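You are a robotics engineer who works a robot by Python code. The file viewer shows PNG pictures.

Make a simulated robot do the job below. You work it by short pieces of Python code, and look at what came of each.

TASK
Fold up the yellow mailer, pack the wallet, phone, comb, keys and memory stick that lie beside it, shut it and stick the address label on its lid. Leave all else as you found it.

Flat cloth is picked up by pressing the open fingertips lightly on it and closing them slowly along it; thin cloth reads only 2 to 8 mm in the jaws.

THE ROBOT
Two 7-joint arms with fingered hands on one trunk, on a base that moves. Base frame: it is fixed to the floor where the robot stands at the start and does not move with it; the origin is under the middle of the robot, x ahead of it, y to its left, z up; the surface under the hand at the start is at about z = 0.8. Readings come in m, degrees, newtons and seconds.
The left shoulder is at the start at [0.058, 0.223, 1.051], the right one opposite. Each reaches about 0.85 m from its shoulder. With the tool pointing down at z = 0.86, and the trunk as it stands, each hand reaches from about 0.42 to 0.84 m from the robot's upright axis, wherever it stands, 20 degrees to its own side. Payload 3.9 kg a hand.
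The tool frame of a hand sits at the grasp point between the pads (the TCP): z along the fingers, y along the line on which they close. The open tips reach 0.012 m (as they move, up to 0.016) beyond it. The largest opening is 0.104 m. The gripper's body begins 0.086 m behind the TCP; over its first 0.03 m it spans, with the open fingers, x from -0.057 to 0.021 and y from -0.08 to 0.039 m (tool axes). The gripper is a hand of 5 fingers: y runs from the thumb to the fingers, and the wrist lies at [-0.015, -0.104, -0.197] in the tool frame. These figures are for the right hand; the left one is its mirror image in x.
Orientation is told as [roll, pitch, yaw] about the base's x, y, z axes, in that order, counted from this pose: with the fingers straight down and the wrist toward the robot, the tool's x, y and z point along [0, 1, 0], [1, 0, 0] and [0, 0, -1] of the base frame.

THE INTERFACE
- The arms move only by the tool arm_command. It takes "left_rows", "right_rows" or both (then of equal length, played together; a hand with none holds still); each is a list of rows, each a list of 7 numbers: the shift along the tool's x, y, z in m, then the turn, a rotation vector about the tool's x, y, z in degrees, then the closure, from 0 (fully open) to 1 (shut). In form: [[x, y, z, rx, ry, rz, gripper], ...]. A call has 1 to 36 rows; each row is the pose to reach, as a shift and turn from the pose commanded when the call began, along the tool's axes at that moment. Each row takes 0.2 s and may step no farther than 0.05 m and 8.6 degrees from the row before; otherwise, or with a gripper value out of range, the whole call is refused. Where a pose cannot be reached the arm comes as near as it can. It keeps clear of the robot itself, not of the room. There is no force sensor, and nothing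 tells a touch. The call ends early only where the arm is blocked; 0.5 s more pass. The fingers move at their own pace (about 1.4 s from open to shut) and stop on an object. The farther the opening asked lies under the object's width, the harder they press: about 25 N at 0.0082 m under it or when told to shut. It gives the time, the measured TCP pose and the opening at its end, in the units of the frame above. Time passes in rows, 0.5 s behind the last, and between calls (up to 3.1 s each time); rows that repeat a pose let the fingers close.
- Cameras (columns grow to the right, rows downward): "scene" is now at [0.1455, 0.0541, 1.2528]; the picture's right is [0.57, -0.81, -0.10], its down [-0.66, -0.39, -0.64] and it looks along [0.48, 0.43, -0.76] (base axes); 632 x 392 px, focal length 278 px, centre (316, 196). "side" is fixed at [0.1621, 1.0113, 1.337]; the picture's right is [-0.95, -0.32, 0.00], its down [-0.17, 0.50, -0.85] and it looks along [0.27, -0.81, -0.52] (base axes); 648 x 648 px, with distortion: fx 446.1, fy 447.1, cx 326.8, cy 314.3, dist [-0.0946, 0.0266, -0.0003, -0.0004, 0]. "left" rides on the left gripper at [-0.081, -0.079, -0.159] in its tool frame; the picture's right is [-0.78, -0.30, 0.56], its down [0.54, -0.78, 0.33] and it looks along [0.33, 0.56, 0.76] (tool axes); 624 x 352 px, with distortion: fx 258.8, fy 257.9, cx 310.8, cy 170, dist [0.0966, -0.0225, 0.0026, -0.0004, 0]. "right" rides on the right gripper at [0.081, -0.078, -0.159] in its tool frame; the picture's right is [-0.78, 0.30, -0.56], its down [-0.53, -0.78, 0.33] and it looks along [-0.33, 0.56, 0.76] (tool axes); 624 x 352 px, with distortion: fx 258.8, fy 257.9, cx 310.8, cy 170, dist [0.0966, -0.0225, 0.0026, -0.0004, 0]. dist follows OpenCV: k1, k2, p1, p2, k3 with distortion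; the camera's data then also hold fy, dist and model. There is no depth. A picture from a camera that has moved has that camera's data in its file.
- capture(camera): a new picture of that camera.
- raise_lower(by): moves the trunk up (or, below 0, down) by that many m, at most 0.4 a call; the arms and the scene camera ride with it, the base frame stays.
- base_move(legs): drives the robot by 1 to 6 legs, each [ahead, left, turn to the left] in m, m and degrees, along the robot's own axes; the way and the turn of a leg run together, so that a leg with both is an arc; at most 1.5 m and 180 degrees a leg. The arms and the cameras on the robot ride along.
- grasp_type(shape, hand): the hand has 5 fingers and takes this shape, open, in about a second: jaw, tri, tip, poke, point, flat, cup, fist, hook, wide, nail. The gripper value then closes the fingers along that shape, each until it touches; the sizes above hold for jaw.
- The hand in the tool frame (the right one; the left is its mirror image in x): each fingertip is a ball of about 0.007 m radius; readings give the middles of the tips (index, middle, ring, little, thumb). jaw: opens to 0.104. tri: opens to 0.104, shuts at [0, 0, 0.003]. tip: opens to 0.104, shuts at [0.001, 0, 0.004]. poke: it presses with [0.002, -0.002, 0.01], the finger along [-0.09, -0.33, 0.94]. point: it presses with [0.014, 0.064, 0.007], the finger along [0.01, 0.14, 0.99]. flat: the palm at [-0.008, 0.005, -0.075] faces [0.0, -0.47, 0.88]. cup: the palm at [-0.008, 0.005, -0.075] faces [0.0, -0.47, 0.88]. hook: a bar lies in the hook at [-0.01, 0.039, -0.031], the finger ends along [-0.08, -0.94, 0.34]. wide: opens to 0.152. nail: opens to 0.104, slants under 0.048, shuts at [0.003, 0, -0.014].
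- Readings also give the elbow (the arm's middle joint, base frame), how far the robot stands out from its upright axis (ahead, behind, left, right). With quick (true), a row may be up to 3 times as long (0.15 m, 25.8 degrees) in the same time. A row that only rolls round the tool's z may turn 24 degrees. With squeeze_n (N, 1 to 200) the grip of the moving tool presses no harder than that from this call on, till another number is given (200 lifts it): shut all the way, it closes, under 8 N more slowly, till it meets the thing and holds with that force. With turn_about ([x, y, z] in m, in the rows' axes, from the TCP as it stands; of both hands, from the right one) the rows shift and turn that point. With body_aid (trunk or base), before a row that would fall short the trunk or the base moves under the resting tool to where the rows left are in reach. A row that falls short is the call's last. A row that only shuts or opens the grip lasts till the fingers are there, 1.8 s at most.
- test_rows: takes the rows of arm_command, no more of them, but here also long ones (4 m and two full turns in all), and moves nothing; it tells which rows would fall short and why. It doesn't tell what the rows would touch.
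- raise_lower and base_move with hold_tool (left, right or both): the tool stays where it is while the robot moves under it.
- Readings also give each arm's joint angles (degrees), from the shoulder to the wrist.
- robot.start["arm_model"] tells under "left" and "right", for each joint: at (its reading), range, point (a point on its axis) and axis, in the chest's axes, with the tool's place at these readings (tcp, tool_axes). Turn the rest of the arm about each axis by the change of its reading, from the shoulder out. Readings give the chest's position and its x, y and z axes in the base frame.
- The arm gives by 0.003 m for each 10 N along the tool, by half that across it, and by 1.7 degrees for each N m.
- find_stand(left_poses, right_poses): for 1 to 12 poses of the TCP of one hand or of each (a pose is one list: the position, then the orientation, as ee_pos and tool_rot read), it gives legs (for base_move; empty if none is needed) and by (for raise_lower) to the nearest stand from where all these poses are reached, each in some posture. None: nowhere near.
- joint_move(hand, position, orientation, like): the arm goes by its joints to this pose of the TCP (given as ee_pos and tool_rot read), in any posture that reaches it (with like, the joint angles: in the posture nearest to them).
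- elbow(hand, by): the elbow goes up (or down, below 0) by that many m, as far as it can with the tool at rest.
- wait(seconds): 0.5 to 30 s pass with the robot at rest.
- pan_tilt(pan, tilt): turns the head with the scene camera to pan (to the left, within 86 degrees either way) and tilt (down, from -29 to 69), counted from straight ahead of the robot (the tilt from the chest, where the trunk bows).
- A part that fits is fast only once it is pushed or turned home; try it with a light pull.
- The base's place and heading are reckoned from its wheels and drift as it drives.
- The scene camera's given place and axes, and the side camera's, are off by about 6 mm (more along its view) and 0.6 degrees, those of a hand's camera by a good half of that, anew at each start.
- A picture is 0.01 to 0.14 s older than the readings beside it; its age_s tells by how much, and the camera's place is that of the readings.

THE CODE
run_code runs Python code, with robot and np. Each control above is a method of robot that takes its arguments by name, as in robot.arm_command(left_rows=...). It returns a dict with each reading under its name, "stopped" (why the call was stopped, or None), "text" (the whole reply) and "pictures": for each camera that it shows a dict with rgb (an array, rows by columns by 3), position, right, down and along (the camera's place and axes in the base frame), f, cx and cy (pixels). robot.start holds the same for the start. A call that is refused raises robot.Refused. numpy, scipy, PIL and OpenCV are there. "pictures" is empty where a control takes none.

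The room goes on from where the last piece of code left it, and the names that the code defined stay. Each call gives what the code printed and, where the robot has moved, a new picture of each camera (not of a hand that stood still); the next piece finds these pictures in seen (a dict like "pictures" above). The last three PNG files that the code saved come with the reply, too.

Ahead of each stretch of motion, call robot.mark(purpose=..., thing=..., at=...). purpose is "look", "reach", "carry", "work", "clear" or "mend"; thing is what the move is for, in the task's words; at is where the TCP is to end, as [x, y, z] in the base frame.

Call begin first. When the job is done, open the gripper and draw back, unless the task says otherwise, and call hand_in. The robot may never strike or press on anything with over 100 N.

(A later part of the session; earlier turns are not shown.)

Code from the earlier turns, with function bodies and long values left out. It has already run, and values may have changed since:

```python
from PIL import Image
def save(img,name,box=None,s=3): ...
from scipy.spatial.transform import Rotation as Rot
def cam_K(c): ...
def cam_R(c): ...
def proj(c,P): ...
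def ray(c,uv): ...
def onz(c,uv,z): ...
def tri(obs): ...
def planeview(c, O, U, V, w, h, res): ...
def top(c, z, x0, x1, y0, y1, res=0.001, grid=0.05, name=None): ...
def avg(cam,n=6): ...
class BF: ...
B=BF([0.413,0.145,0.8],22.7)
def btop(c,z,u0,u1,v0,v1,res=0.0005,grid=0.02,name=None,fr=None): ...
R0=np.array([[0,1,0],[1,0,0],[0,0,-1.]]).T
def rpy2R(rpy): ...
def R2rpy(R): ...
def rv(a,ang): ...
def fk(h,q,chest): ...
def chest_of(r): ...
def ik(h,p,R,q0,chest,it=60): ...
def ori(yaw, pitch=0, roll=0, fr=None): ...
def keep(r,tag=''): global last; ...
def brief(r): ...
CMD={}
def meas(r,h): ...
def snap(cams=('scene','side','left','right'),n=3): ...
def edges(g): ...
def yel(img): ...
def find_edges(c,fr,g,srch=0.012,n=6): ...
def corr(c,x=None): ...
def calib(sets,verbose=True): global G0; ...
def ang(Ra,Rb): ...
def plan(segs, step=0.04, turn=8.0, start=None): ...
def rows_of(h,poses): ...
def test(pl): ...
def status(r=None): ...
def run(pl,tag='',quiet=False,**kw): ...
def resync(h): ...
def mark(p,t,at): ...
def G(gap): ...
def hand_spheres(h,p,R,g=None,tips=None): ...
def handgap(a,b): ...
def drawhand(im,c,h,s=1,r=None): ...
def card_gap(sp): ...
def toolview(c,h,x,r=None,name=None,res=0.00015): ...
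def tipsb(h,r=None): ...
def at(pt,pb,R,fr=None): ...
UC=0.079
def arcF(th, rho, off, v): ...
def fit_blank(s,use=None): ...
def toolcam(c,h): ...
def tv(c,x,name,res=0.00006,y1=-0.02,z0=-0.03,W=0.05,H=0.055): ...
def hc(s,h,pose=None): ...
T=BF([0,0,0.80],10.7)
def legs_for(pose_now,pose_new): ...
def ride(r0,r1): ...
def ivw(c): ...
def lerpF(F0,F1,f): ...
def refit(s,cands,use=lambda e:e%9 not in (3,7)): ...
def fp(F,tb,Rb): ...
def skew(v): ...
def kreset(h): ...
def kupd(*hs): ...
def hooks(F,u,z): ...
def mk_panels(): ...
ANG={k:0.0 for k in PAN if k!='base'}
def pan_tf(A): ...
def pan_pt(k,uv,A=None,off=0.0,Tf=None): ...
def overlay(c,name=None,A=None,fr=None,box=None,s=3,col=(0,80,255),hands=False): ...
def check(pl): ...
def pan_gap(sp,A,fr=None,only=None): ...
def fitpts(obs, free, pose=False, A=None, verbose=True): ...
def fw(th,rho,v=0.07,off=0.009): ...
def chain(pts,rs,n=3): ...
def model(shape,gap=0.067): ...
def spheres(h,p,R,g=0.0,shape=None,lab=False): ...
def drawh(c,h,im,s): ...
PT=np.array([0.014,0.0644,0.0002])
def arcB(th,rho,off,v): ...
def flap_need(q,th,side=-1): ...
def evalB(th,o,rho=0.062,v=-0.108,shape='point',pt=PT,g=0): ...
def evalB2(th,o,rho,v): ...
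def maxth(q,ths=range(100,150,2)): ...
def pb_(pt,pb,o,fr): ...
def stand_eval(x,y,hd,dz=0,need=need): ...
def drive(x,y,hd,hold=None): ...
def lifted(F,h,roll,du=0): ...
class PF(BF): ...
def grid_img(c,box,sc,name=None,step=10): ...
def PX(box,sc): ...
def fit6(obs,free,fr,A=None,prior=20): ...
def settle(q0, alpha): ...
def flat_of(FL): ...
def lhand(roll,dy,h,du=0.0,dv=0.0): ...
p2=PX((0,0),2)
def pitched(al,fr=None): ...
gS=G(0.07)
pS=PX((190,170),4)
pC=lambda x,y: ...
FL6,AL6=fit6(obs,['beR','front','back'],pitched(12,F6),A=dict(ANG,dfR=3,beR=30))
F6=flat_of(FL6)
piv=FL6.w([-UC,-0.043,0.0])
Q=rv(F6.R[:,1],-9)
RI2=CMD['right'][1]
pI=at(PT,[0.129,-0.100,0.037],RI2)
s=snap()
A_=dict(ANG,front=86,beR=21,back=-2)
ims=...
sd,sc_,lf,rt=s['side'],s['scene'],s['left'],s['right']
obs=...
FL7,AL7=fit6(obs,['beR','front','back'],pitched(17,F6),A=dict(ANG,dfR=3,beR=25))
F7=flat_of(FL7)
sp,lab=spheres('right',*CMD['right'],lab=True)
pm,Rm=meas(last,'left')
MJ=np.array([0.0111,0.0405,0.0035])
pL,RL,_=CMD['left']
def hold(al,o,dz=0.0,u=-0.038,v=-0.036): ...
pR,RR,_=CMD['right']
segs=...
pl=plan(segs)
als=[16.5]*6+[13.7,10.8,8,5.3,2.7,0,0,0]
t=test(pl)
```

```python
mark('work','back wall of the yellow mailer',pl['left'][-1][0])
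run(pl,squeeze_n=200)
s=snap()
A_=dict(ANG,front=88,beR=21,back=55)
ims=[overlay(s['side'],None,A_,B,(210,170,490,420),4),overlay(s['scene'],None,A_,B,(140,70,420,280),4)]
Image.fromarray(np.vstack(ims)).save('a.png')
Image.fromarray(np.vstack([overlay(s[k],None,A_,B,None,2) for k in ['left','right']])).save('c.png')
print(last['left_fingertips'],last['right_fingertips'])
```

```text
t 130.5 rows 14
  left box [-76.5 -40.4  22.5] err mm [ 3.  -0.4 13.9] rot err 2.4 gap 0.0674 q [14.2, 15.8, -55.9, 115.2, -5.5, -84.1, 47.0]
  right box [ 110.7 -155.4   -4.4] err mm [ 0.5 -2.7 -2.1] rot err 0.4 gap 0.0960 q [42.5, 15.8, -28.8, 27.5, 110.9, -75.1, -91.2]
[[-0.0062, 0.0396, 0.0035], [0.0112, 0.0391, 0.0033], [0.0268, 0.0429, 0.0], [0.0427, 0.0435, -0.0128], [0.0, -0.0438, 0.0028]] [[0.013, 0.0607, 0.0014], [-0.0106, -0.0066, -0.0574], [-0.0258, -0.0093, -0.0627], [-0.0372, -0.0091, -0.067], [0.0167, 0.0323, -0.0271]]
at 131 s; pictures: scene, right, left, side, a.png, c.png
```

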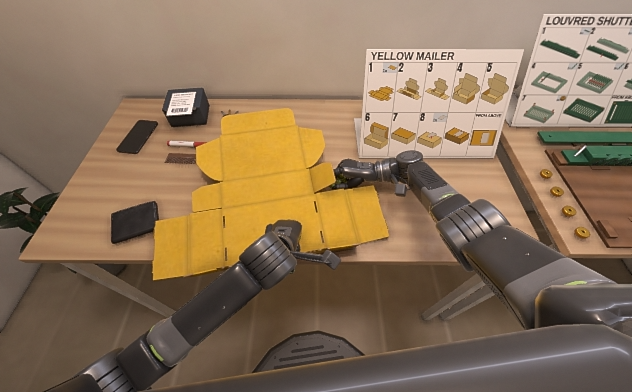

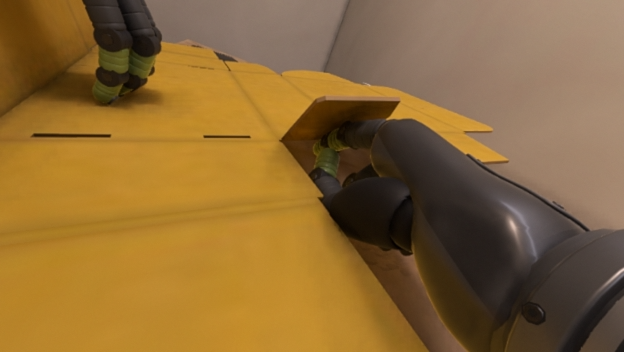

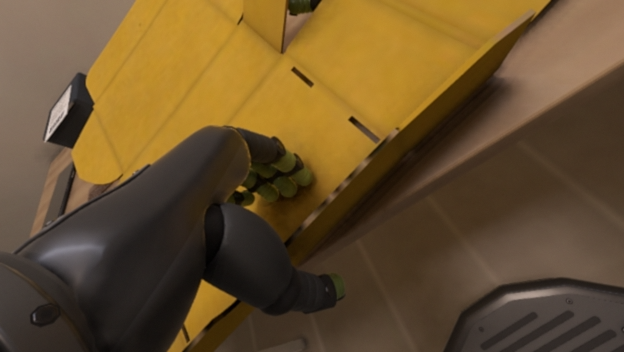

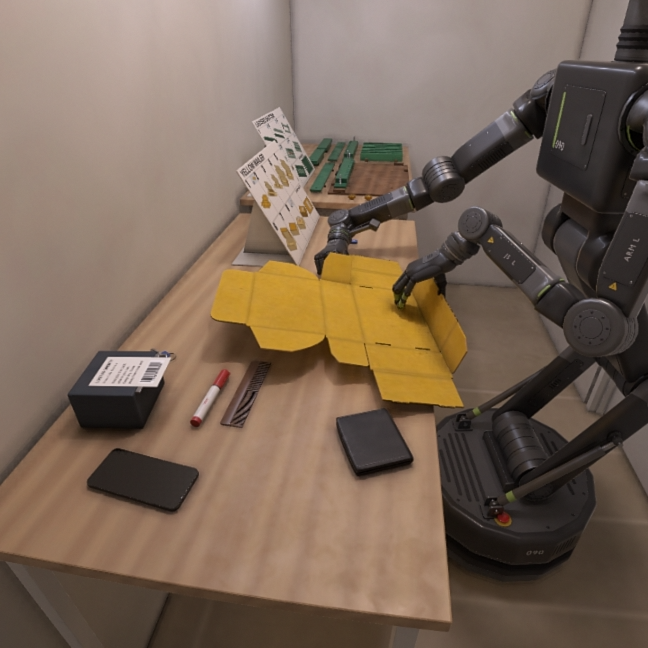

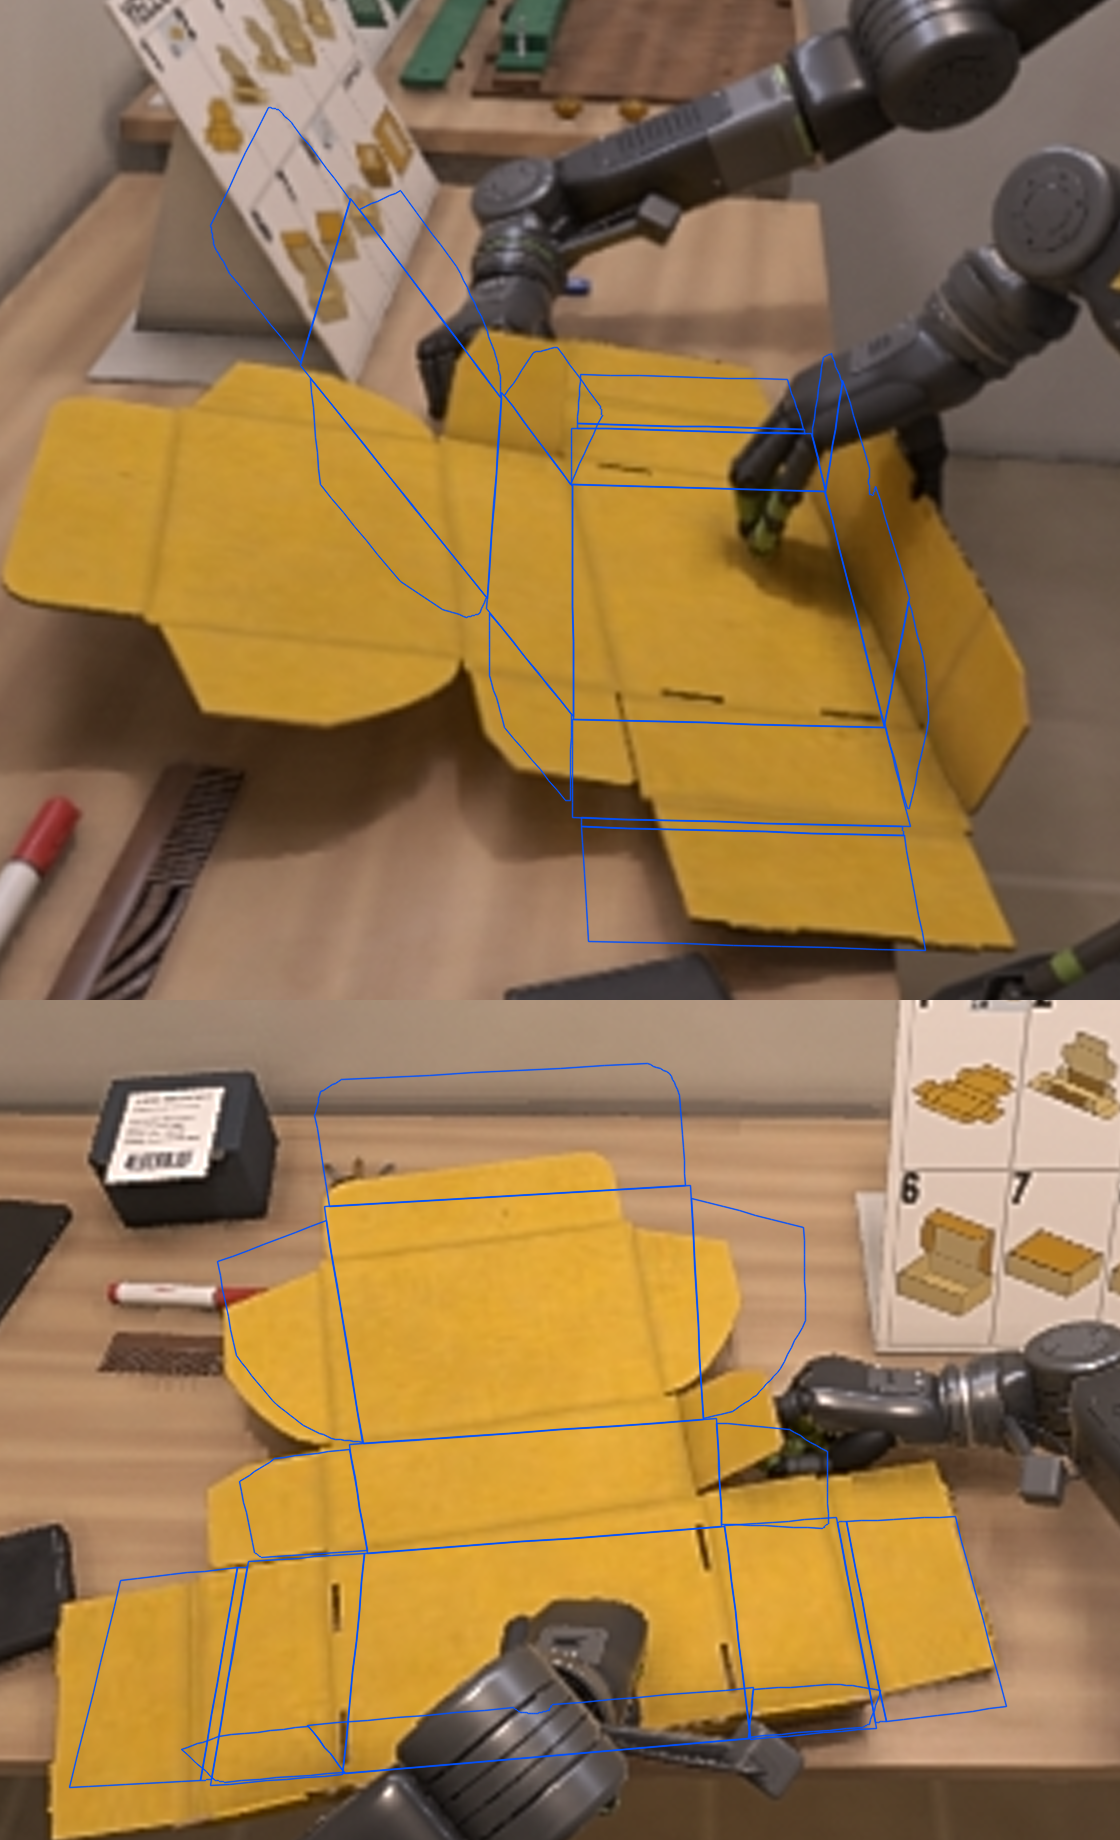

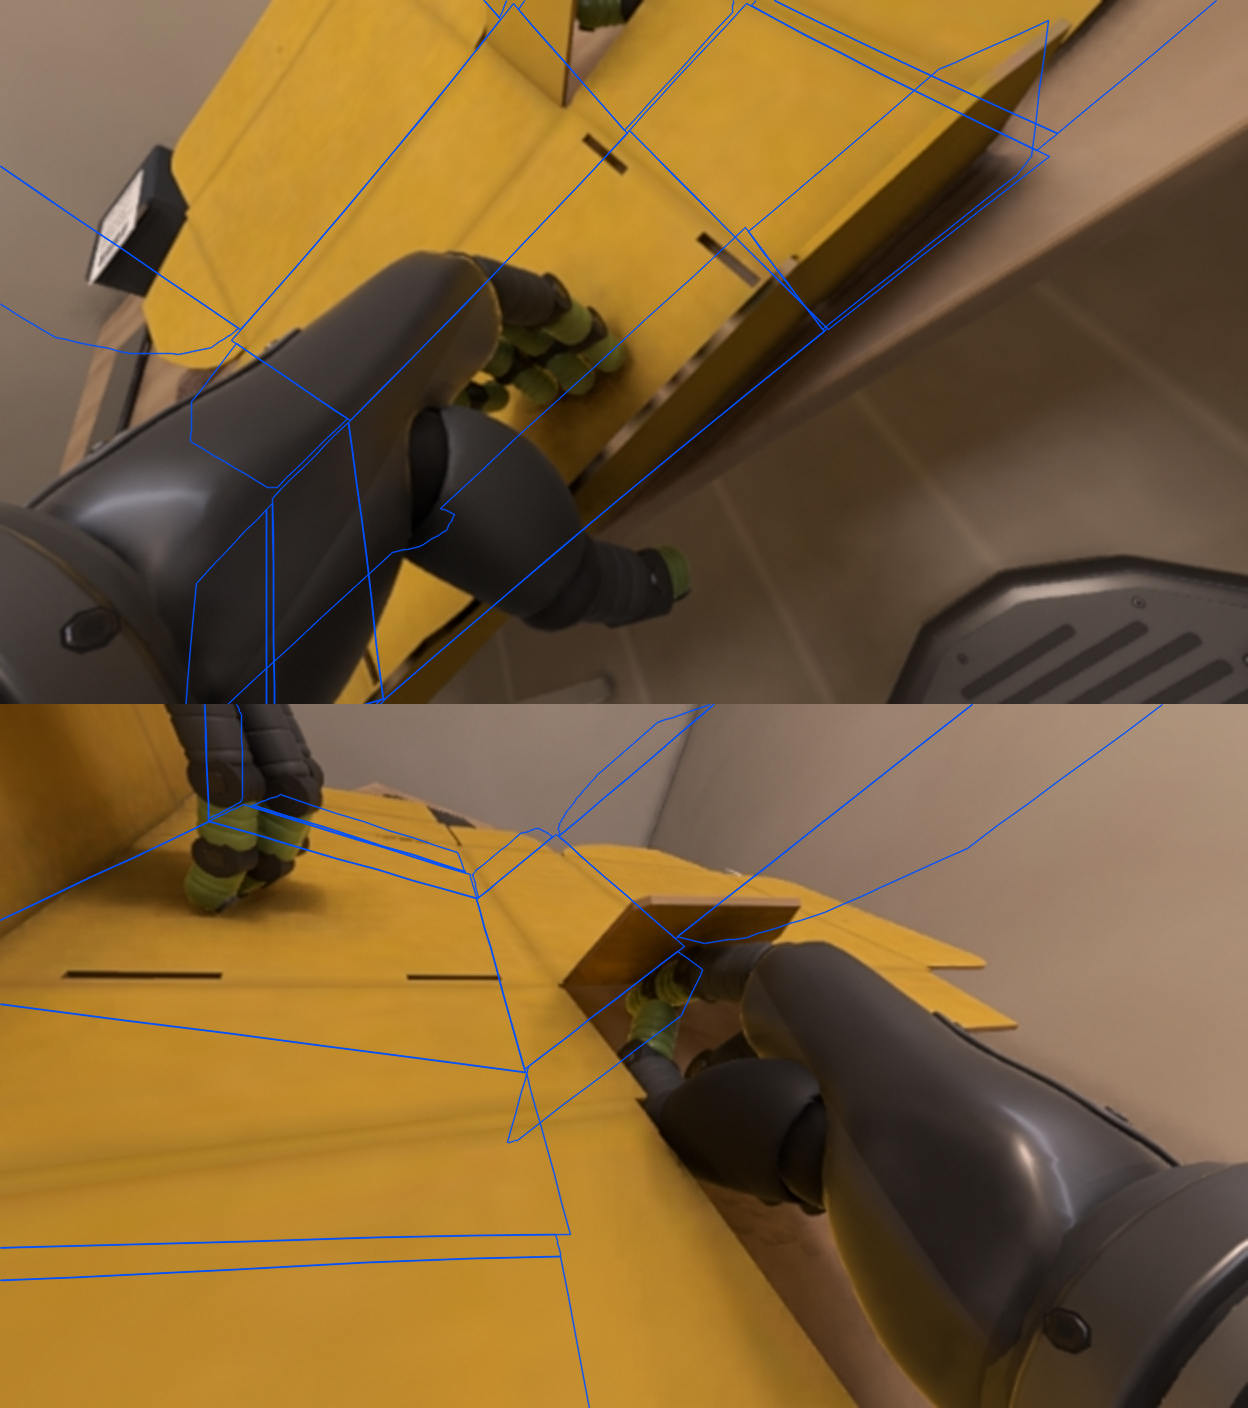

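```python
pS=PX((210,170),4);pC=lambda x,y:PX((140,70),4)(x,y-1000)
sd,sc_,lf,rt=s['side'],s['scene'],s['left'],s['right']
obs=[(sd,'inL',(72.7,286),pS(691,917)),(sd,'inL',(-72.7,286),pS(1017,946)),(sd,'dfL',(280,183),pS(203,711)),(sd,'beL',(137,197),pS(514,769)),(sd,'dfR',(280,-183),pS(237,361)),(sd,'feL',(-137,197),pS(1029,727)),(sd,'beR',(137,-197),pS(484,329)),
(sc_,'inR',(72.7,-286),pC(935,1462)),(sc_,'inR',(-72.7,-286),pC(993,1667)),(sc_,'inL',(72.7,286),pC(62,1605)),(sc_,'inL',(-72.7,286),pC(50,1838)),(sc_,'dfL',(280,183),pC(225,1305)),(sc_,'dfR',(280,-183),pC(726,1242)),(rt,'sideR',(79.5,-202.5),p2(646,1099-704)),(rt,'dfR',(280,-183),p2(1018,1026-704)),(rt,'beR',(137,-197),p2(799,902-704)),(rt,'base',(79,-124),p2(561,985-704)),(lf,'front',(-156,-122.5),p2(795,258)),(lf,'base',(79,-124),p2(564,105))]
FL8,AL8=fit6(obs,['beR','front','back','sideR'],PF(FL7.c,rv([0,0,1],6)@pitched(9).R),A=dict(ANG,dfR=3,beR=45,front=85))
F8=flat_of(FL8);print(T.b(F8.c),F8.yaw, np.round(Rot.from_matrix(F8.R.T@FL8.R).as_euler('xyz',degrees=True),1))
B.set(F8.c,F8.yaw)
pmR,RmR=meas(last,'right')
sp,lab=spheres('right',pmR,RmR,0.0,lab=True);print(pan_gap(sp,AL8,FL8))
print('finger',np.round(B.b(sp[[83,88,93],:3])*1000,1),np.round(FL8.b(sp[93,:3])*1000,1))
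print('thumb',[np.round(B.b(x[:3])*1000).tolist()+[round(float(x[3])*1000)] for x,l in zip(sp,lab) if l=='thumb'])
pm,Rm=meas(last,'left');print('left tips',np.round(FL8.b(np.array(last['left_fingertips'])@Rm.T+pm)*1000,1),B.b(pm))
print(T.b(FL8.w([[-0.079,-0.045,0],[-0.079,-0.124,0],[-0.079,0.124,0],[-0.0727,0.286,0],[0.0727,0.286,0],[0.079,-0.2025,0],[-0.0727,-0.286,0]]))*1000, T.b(B.w([[0.0727,0.286,0],[0,0.289,0]])))
Image.fromarray(np.vstack([overlay(s[k],None,AL8,FL8,None,2) for k in ['left','right']])).save('c.png')
btop(corr(s['side']),0.02,0.24,0.64,0.2,0.62,0.0005,0.02,'a.png',fr=T);
```

```text
T [336.5126  98.4746  16.7058] rpy [ -0.2 -10.6  22.7] {'beR': 44.1, 'front': 79.7, 'back': 0.3, 'sideR': 0.8} res 3.1 1.09
[0.3378 0.0987 0.    ] 22.67769476970876 [ -0.2 -10.6   0. ]
{'base': (28, 93), 'front': (165, 102), 'back': (-3, 93), 'lid': (36, 93), 'tuck': (171, 75), 'feL': (307, 93), 'beL': (239, 93), 'dfL': (234, 93), 'sideL': (244, 93), 'stripL': (322, 93), 'inL': (328, 93), 'feR': (133, 39), 'beR': (-3, 93), 'dfR': (36, 92), 'sideR': (-4, 100), 'stripR': (-4, 99), 'inR': (-8, 98)}
finger [[ 105.9 -199.2   76. ]
 [ 111.8 -158.8   59.5]
 [ 112.2 -125.3   35.2]] [ 115.  -125.4   -3.1]
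thumb [[84.0, -243.0, 55.0, 17], [83.0, -236.0, 49.0, 16], [81.0, -230.0, 43.0, 15], [80.0, -224.0, 37.0, 15], [79.0, -217.0, 31.0, 14], [77.0, -211.0, 25.0, 13], [79.0, -203.0, 26.0, 12], [81.0, -195.0, 27.0, 11], [83.0, -187.0, 27.0, 10], [85.0, -179.0, 28.0, 9], [88.0, -174.0, 32.0, 9], [92.0, -169.0, 36.0, 9], [95.0, -164.0, 40.0, 8]]
left tips [[ -39.7  -56.8    9.2]
 [ -35.5  -40.     8.6]
 [ -27.   -26.    10.3]
 [ -19.7  -10.9   21.9]
 [-116.5  -28.    25.4]] [-0.0784 -0.04    0.0225]
[[ 269.9049   38.3039    2.2524]
 [ 286.2998  -38.9759    2.4566]
 [ 234.8323  203.624     1.8155]
 [ 207.2689  363.3844    2.5585]
 [ 347.0491  393.1096   29.3742]
 [ 454.4841  -83.4655   31.799 ]
 [ 325.9762 -196.1604    4.0373]] [[0.3496 0.3936 0.    ]
 [0.2779 0.3814 0.    ]]
at 131 s; pictures: c.png, a.png
```

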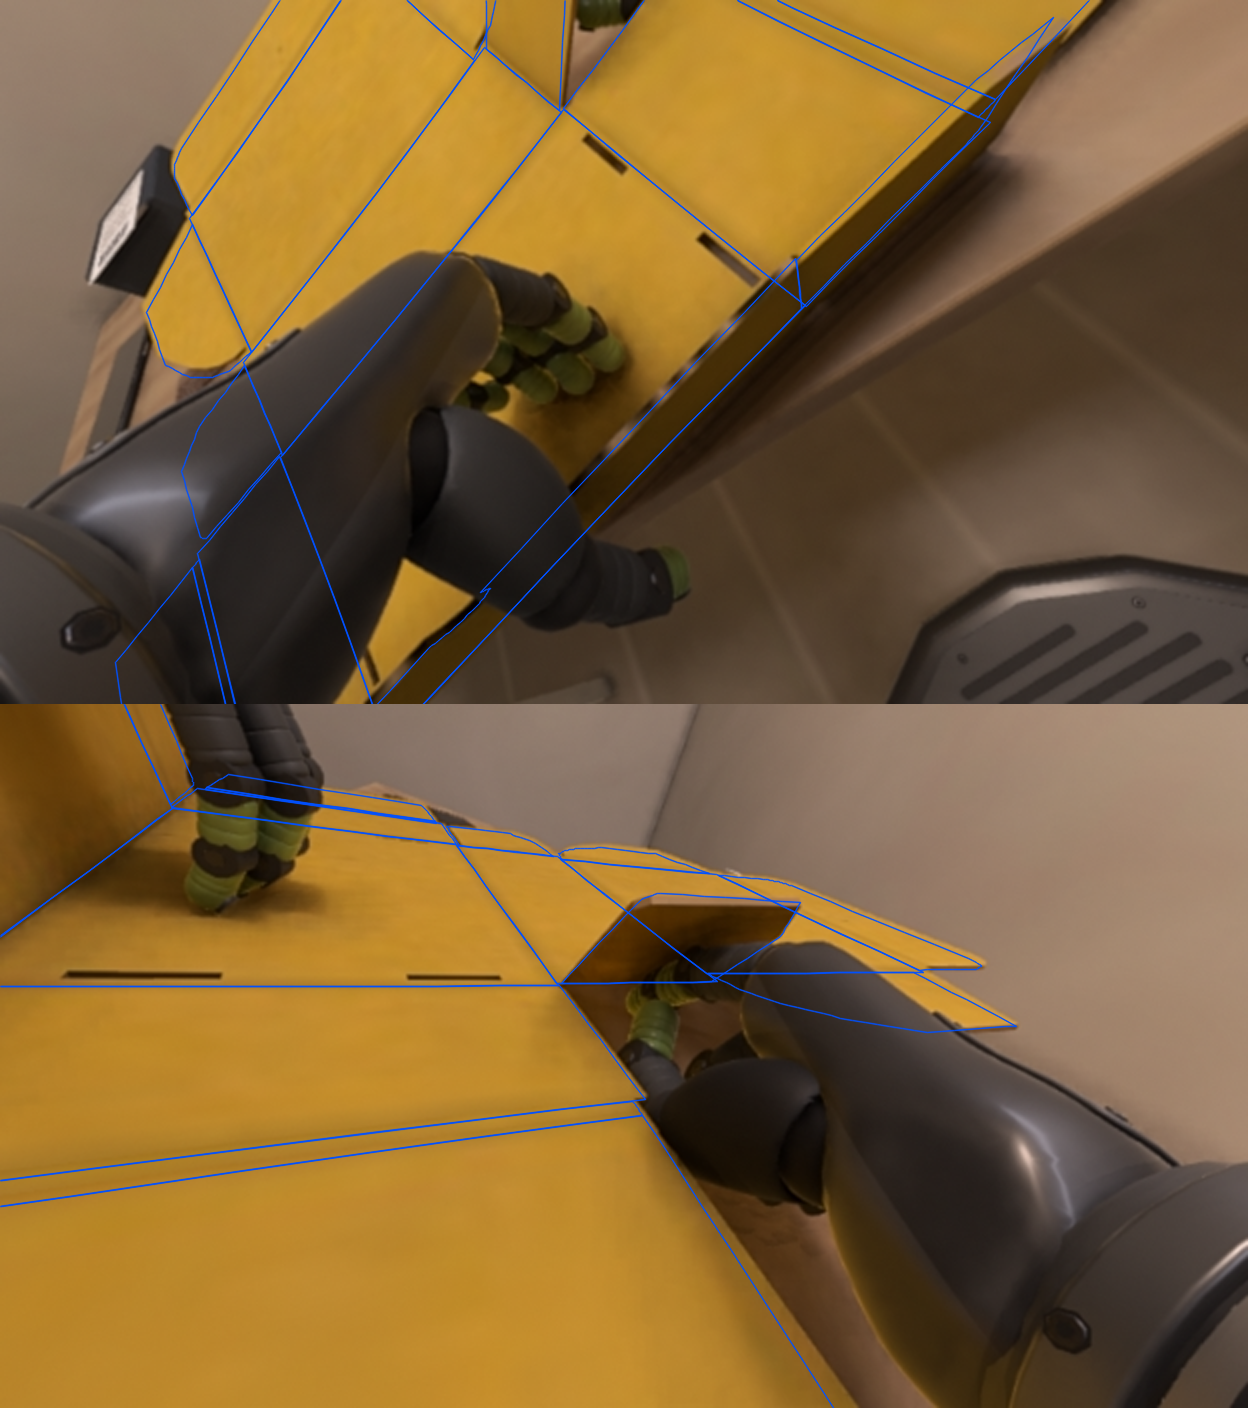

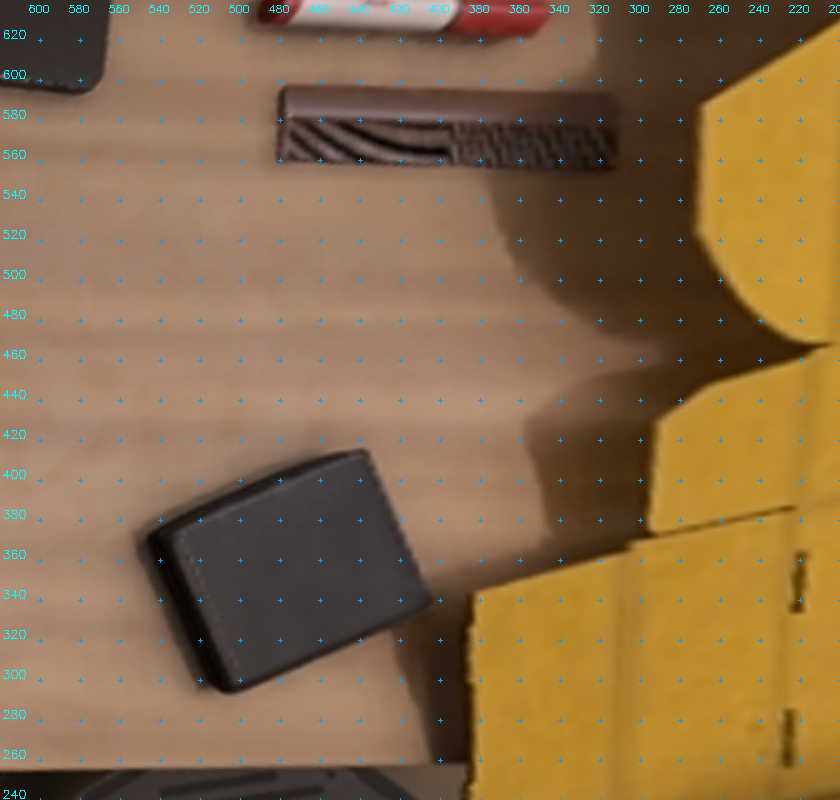

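```python
pR,RR,_=CMD['right'];tip0=B.b(pR+RR@PT);print(tip0)
def Rarc(p,o): 
    R=ori(*o);return (at(PT,p,R),R,0.0)
way=[(tip0+[0.006,0.013,0.0],(58,33,22)),(np.array([0.132,-0.098,0.036]),(60,33,22)),(arcB(62,0.064,0.0085,-0.10),(66,33,16)),(arcB(76,0.064,0.0085,-0.10),(74,28,8)),(arcB(90,0.064,0.0085,-0.10),(80,15,0)),(arcB(110,0.062,0.0085,-0.10),(80,8,0)),(arcB(130,0.058,0.0085,-0.10),(74,10,0))]
pl=plan([dict(right=Rarc(*w)) for w in way]);t=test(pl)
for w in way:
    x=Rarc(*w);sp=spheres('right',*x);q=np.c_[B.b(sp[:,:3]),sp[:,3]]
    th,e,d=settle(q,0) if w[0][0]>0.105 else (0,0,0)
    tt=np.degrees(np.arctan2(w[0][2],w[0][0]-UC))+np.degrees(np.arcsin(0.0085/np.hypot(w[0][2],w[0][0]-UC)))
    print(w[1],'tip th %.0f'%tt,'settle',th,e,d,'need',np.round(flap_need(q,tt),0),'card %.3f'%card_gap(sp),pan_gap(sp,dict(ANG,front=85),pitched(10.6),only=['sideR','inR']),pan_gap(sp,dict(ANG,front=85),B,only=['sideR','inR','feR']))
```

```text
[ 0.1116 -0.1223  0.037 ]
TEST 9 right hand would fall short: row 2 (row 2: the arm is stretched; short by 0.011 m and 1.0 degrees; another posture of the arm reaches the last pose; with body_aid the robot looks for a place from which the rows are in reach)
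right fingertips at the last pose, as now bent (base frame): [[0.397, 0.083, 0.85], [0.429, 0.01, 0.897], [0.445, 0.008, 0.901], [0.456, 0.009, 0.905], [0.397, 0.05, 0.873]]
(58, 33, 22) tip th 53 settle 59.0 25 0 need [68.  0.  3.] card 0.070 {'sideR': (-5, 99), 'inR': (1, 98)} {'feR': (119, 39), 'sideR': (13, 99), 'inR': (17, 99)}
(60, 33, 22) tip th 42 settle 52.5 15 13 need [75. 56. 11.] card 0.052 {'sideR': (12, 99), 'inR': (20, 97)} {'feR': (126, 39), 'sideR': (20, 99), 'inR': (30, 99)}
(66, 33, 16) tip th 62 settle 66.0 35 22 need [46. 49.  7.] card 0.071 {'sideR': (8, 99), 'inR': (18, 99)} {'feR': (129, 39), 'sideR': (32, 99), 'inR': (37, 99)}
(74, 28, 8) tip th 76 settle 0 0 0 need [44. 45.  4.] card 0.093 {'sideR': (19, 99), 'inR': (25, 99)} {'feR': (135, 39), 'sideR': (48, 99), 'inR': (51, 99)}
(80, 15, 0) tip th 90 settle 0 0 0 need [25. 26.  2.] card 0.129 {'sideR': (36, 93), 'inR': (48, 99)} {'feR': (145, 99), 'sideR': (61, 93), 'inR': (75, 99)}
(80, 8, 0) tip th 110 settle 0 0 0 need [0. 9. 0.] card 0.147 {'sideR': (33, 93), 'inR': (59, 99)} {'feR': (126, 99), 'sideR': (58, 93), 'inR': (83, 100)}
(74, 10, 0) tip th 129 settle 0 0 0 need [0. 2. 0.] card 0.155 {'sideR': (27, 93), 'inR': (50, 66)} {'feR': (97, 99), 'sideR': (47, 93), 'inR': (70, 99)}
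at 131 s; pictures: scene, side
```

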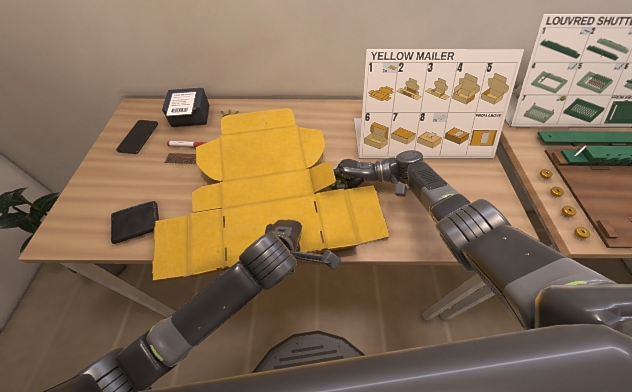

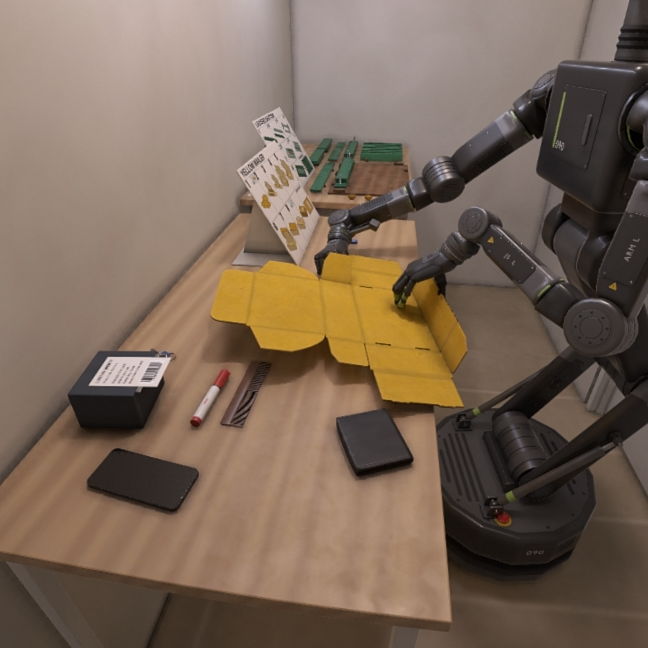

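```python
for w in [([0.125,-0.105,0.040],(58,33,22)),([0.127,-0.105,0.042],(58,33,20)),([0.122,-0.103,0.040],(60,33,22)),([0.128,-0.106,0.040],(57,30,20)),([0.128,-0.106,0.036],(58,26,16))]:
    x=Rarc(np.array(w[0]),w[1]);sp=spheres('right',*x);q=np.c_[B.b(sp[:,:3]),sp[:,3]]
    t=robot.test_rows(right_rows=rows_of('right',[x]))
    print(w,t['text'].split('\n')[0][:90],settle(q,0),[pan_gap(sp,dict(ANG,front=85),pitched(a),only=['sideR'])['sideR'][0] for a in (10.6,8,5)])
```

```text
([0.125, -0.105, 0.04], (58, 33, 22)) every row is in reach (np.float64(57.0), 22, 10) [2, 2, 7]
([0.127, -0.105, 0.042], (58, 33, 20)) every row is in reach (np.float64(57.0), 23, 14) [2, 4, 9]
([0.122, -0.103, 0.04], (60, 33, 22)) every row is in reach (np.float64(59.0), 22, 8) [2, 2, 7]
([0.128, -0.106, 0.04], (57, 30, 20)) every row is in reach (np.float64(56.0), 24, 15) [3, 5, 11]
([0.128, -0.106, 0.036], (58, 26, 16)) every row is in reach (np.float64(56.0), 26, 20) [3, 7, 13]
at 131 s; pictures: scene, side
```

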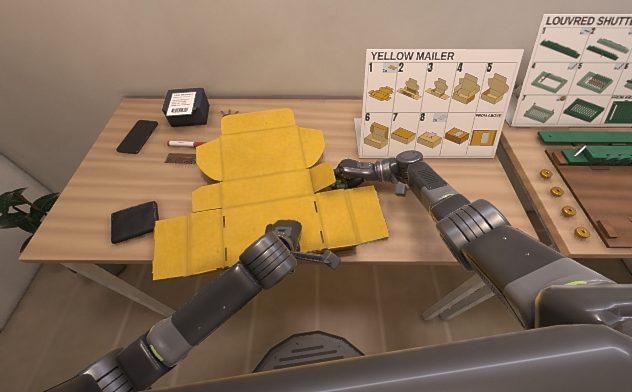

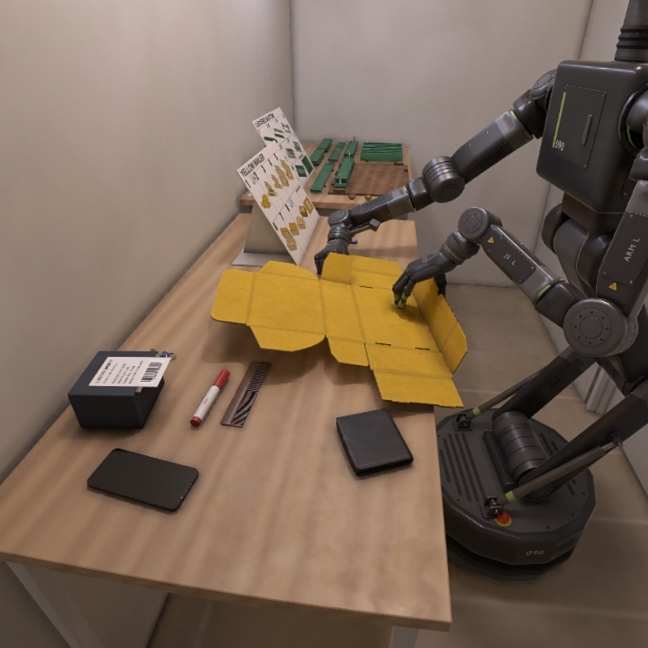

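```python
pL,RL,_=CMD['left']
pl=plan([dict(right=Rarc(tip0+[0.004,0.015,-0.001],(57.5,32,21)),left=(pL+[0,0,0.003],RL,gS),n=3),dict(right=Rarc(np.array([0.129,-0.103,0.038]),(58,28,18)),left=(pL,RL,gS),n=4)])
t=test(pl);assert 'short' not in t['text']
mark('mend','back wall of the yellow mailer',pl['right'][-1][0])
run(pl)
s=snap()
A_=dict(ANG,front=85,beR=28,back=55)
ims=[overlay(s['side'],None,A_,B,(210,170,490,420),4),overlay(s['scene'],None,A_,B,(140,70,420,290),4)]
Image.fromarray(np.vstack(ims)).save('a.png')
Image.fromarray(np.vstack([overlay(s[k],None,A_,B,None,2) for k in ['left','right']])).save('c.png')
print(last['left_fingertips'],last['right_fingertips'])
```

```text
TEST 7 every row is in reach
left fingertips at the last pose, as now bent (base frame): [[0.293, 0.092, 0.803], [0.291, 0.108, 0.804], [0.293, 0.125, 0.807], [0.292, 0.14, 0.82], [0.21, 0.088, 0.808]]
right fingertips at the last pose, as now bent (base frame): [[0.472, 0.112, 0.836], [0.498, 0.024, 0.848], [0.513, 0.019, 0.847], [0.526, 0.018, 0.847], [0.471, 0.074, 0.847]]
t 132.4 rows 7
  left box [-78.8 -37.1  21.6] err mm [ 2.6  2.1 13. ] rot err 2.5 gap 0.0716 q [14.1, 15.6, -56.2, 115.0, -6.4, -84.6, 47.2]
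  right box [ 109.5 -155.2    2.9] err mm [-1.8  1.4 -1.2] rot err 0.7 gap 0.0000 q [41.8, 16.4, -32.0, 37.2, 105.3, -67.4, -82.4]
[[-0.0082, 0.0447, 0.0034], [0.012, 0.0432, 0.0027], [0.0268, 0.0429, 0.0], [0.0427, 0.0435, -0.0128], [0.0, -0.0438, 0.0028]] [[0.0132, 0.066, -0.0004], [-0.0106, -0.0066, -0.0574], [-0.0258, -0.0093, -0.0627], [-0.0372, -0.0091, -0.067], [0.0187, 0.03, -0.0259]]
at 132 s; pictures: scene, right, left, side, a.png, c.png
```

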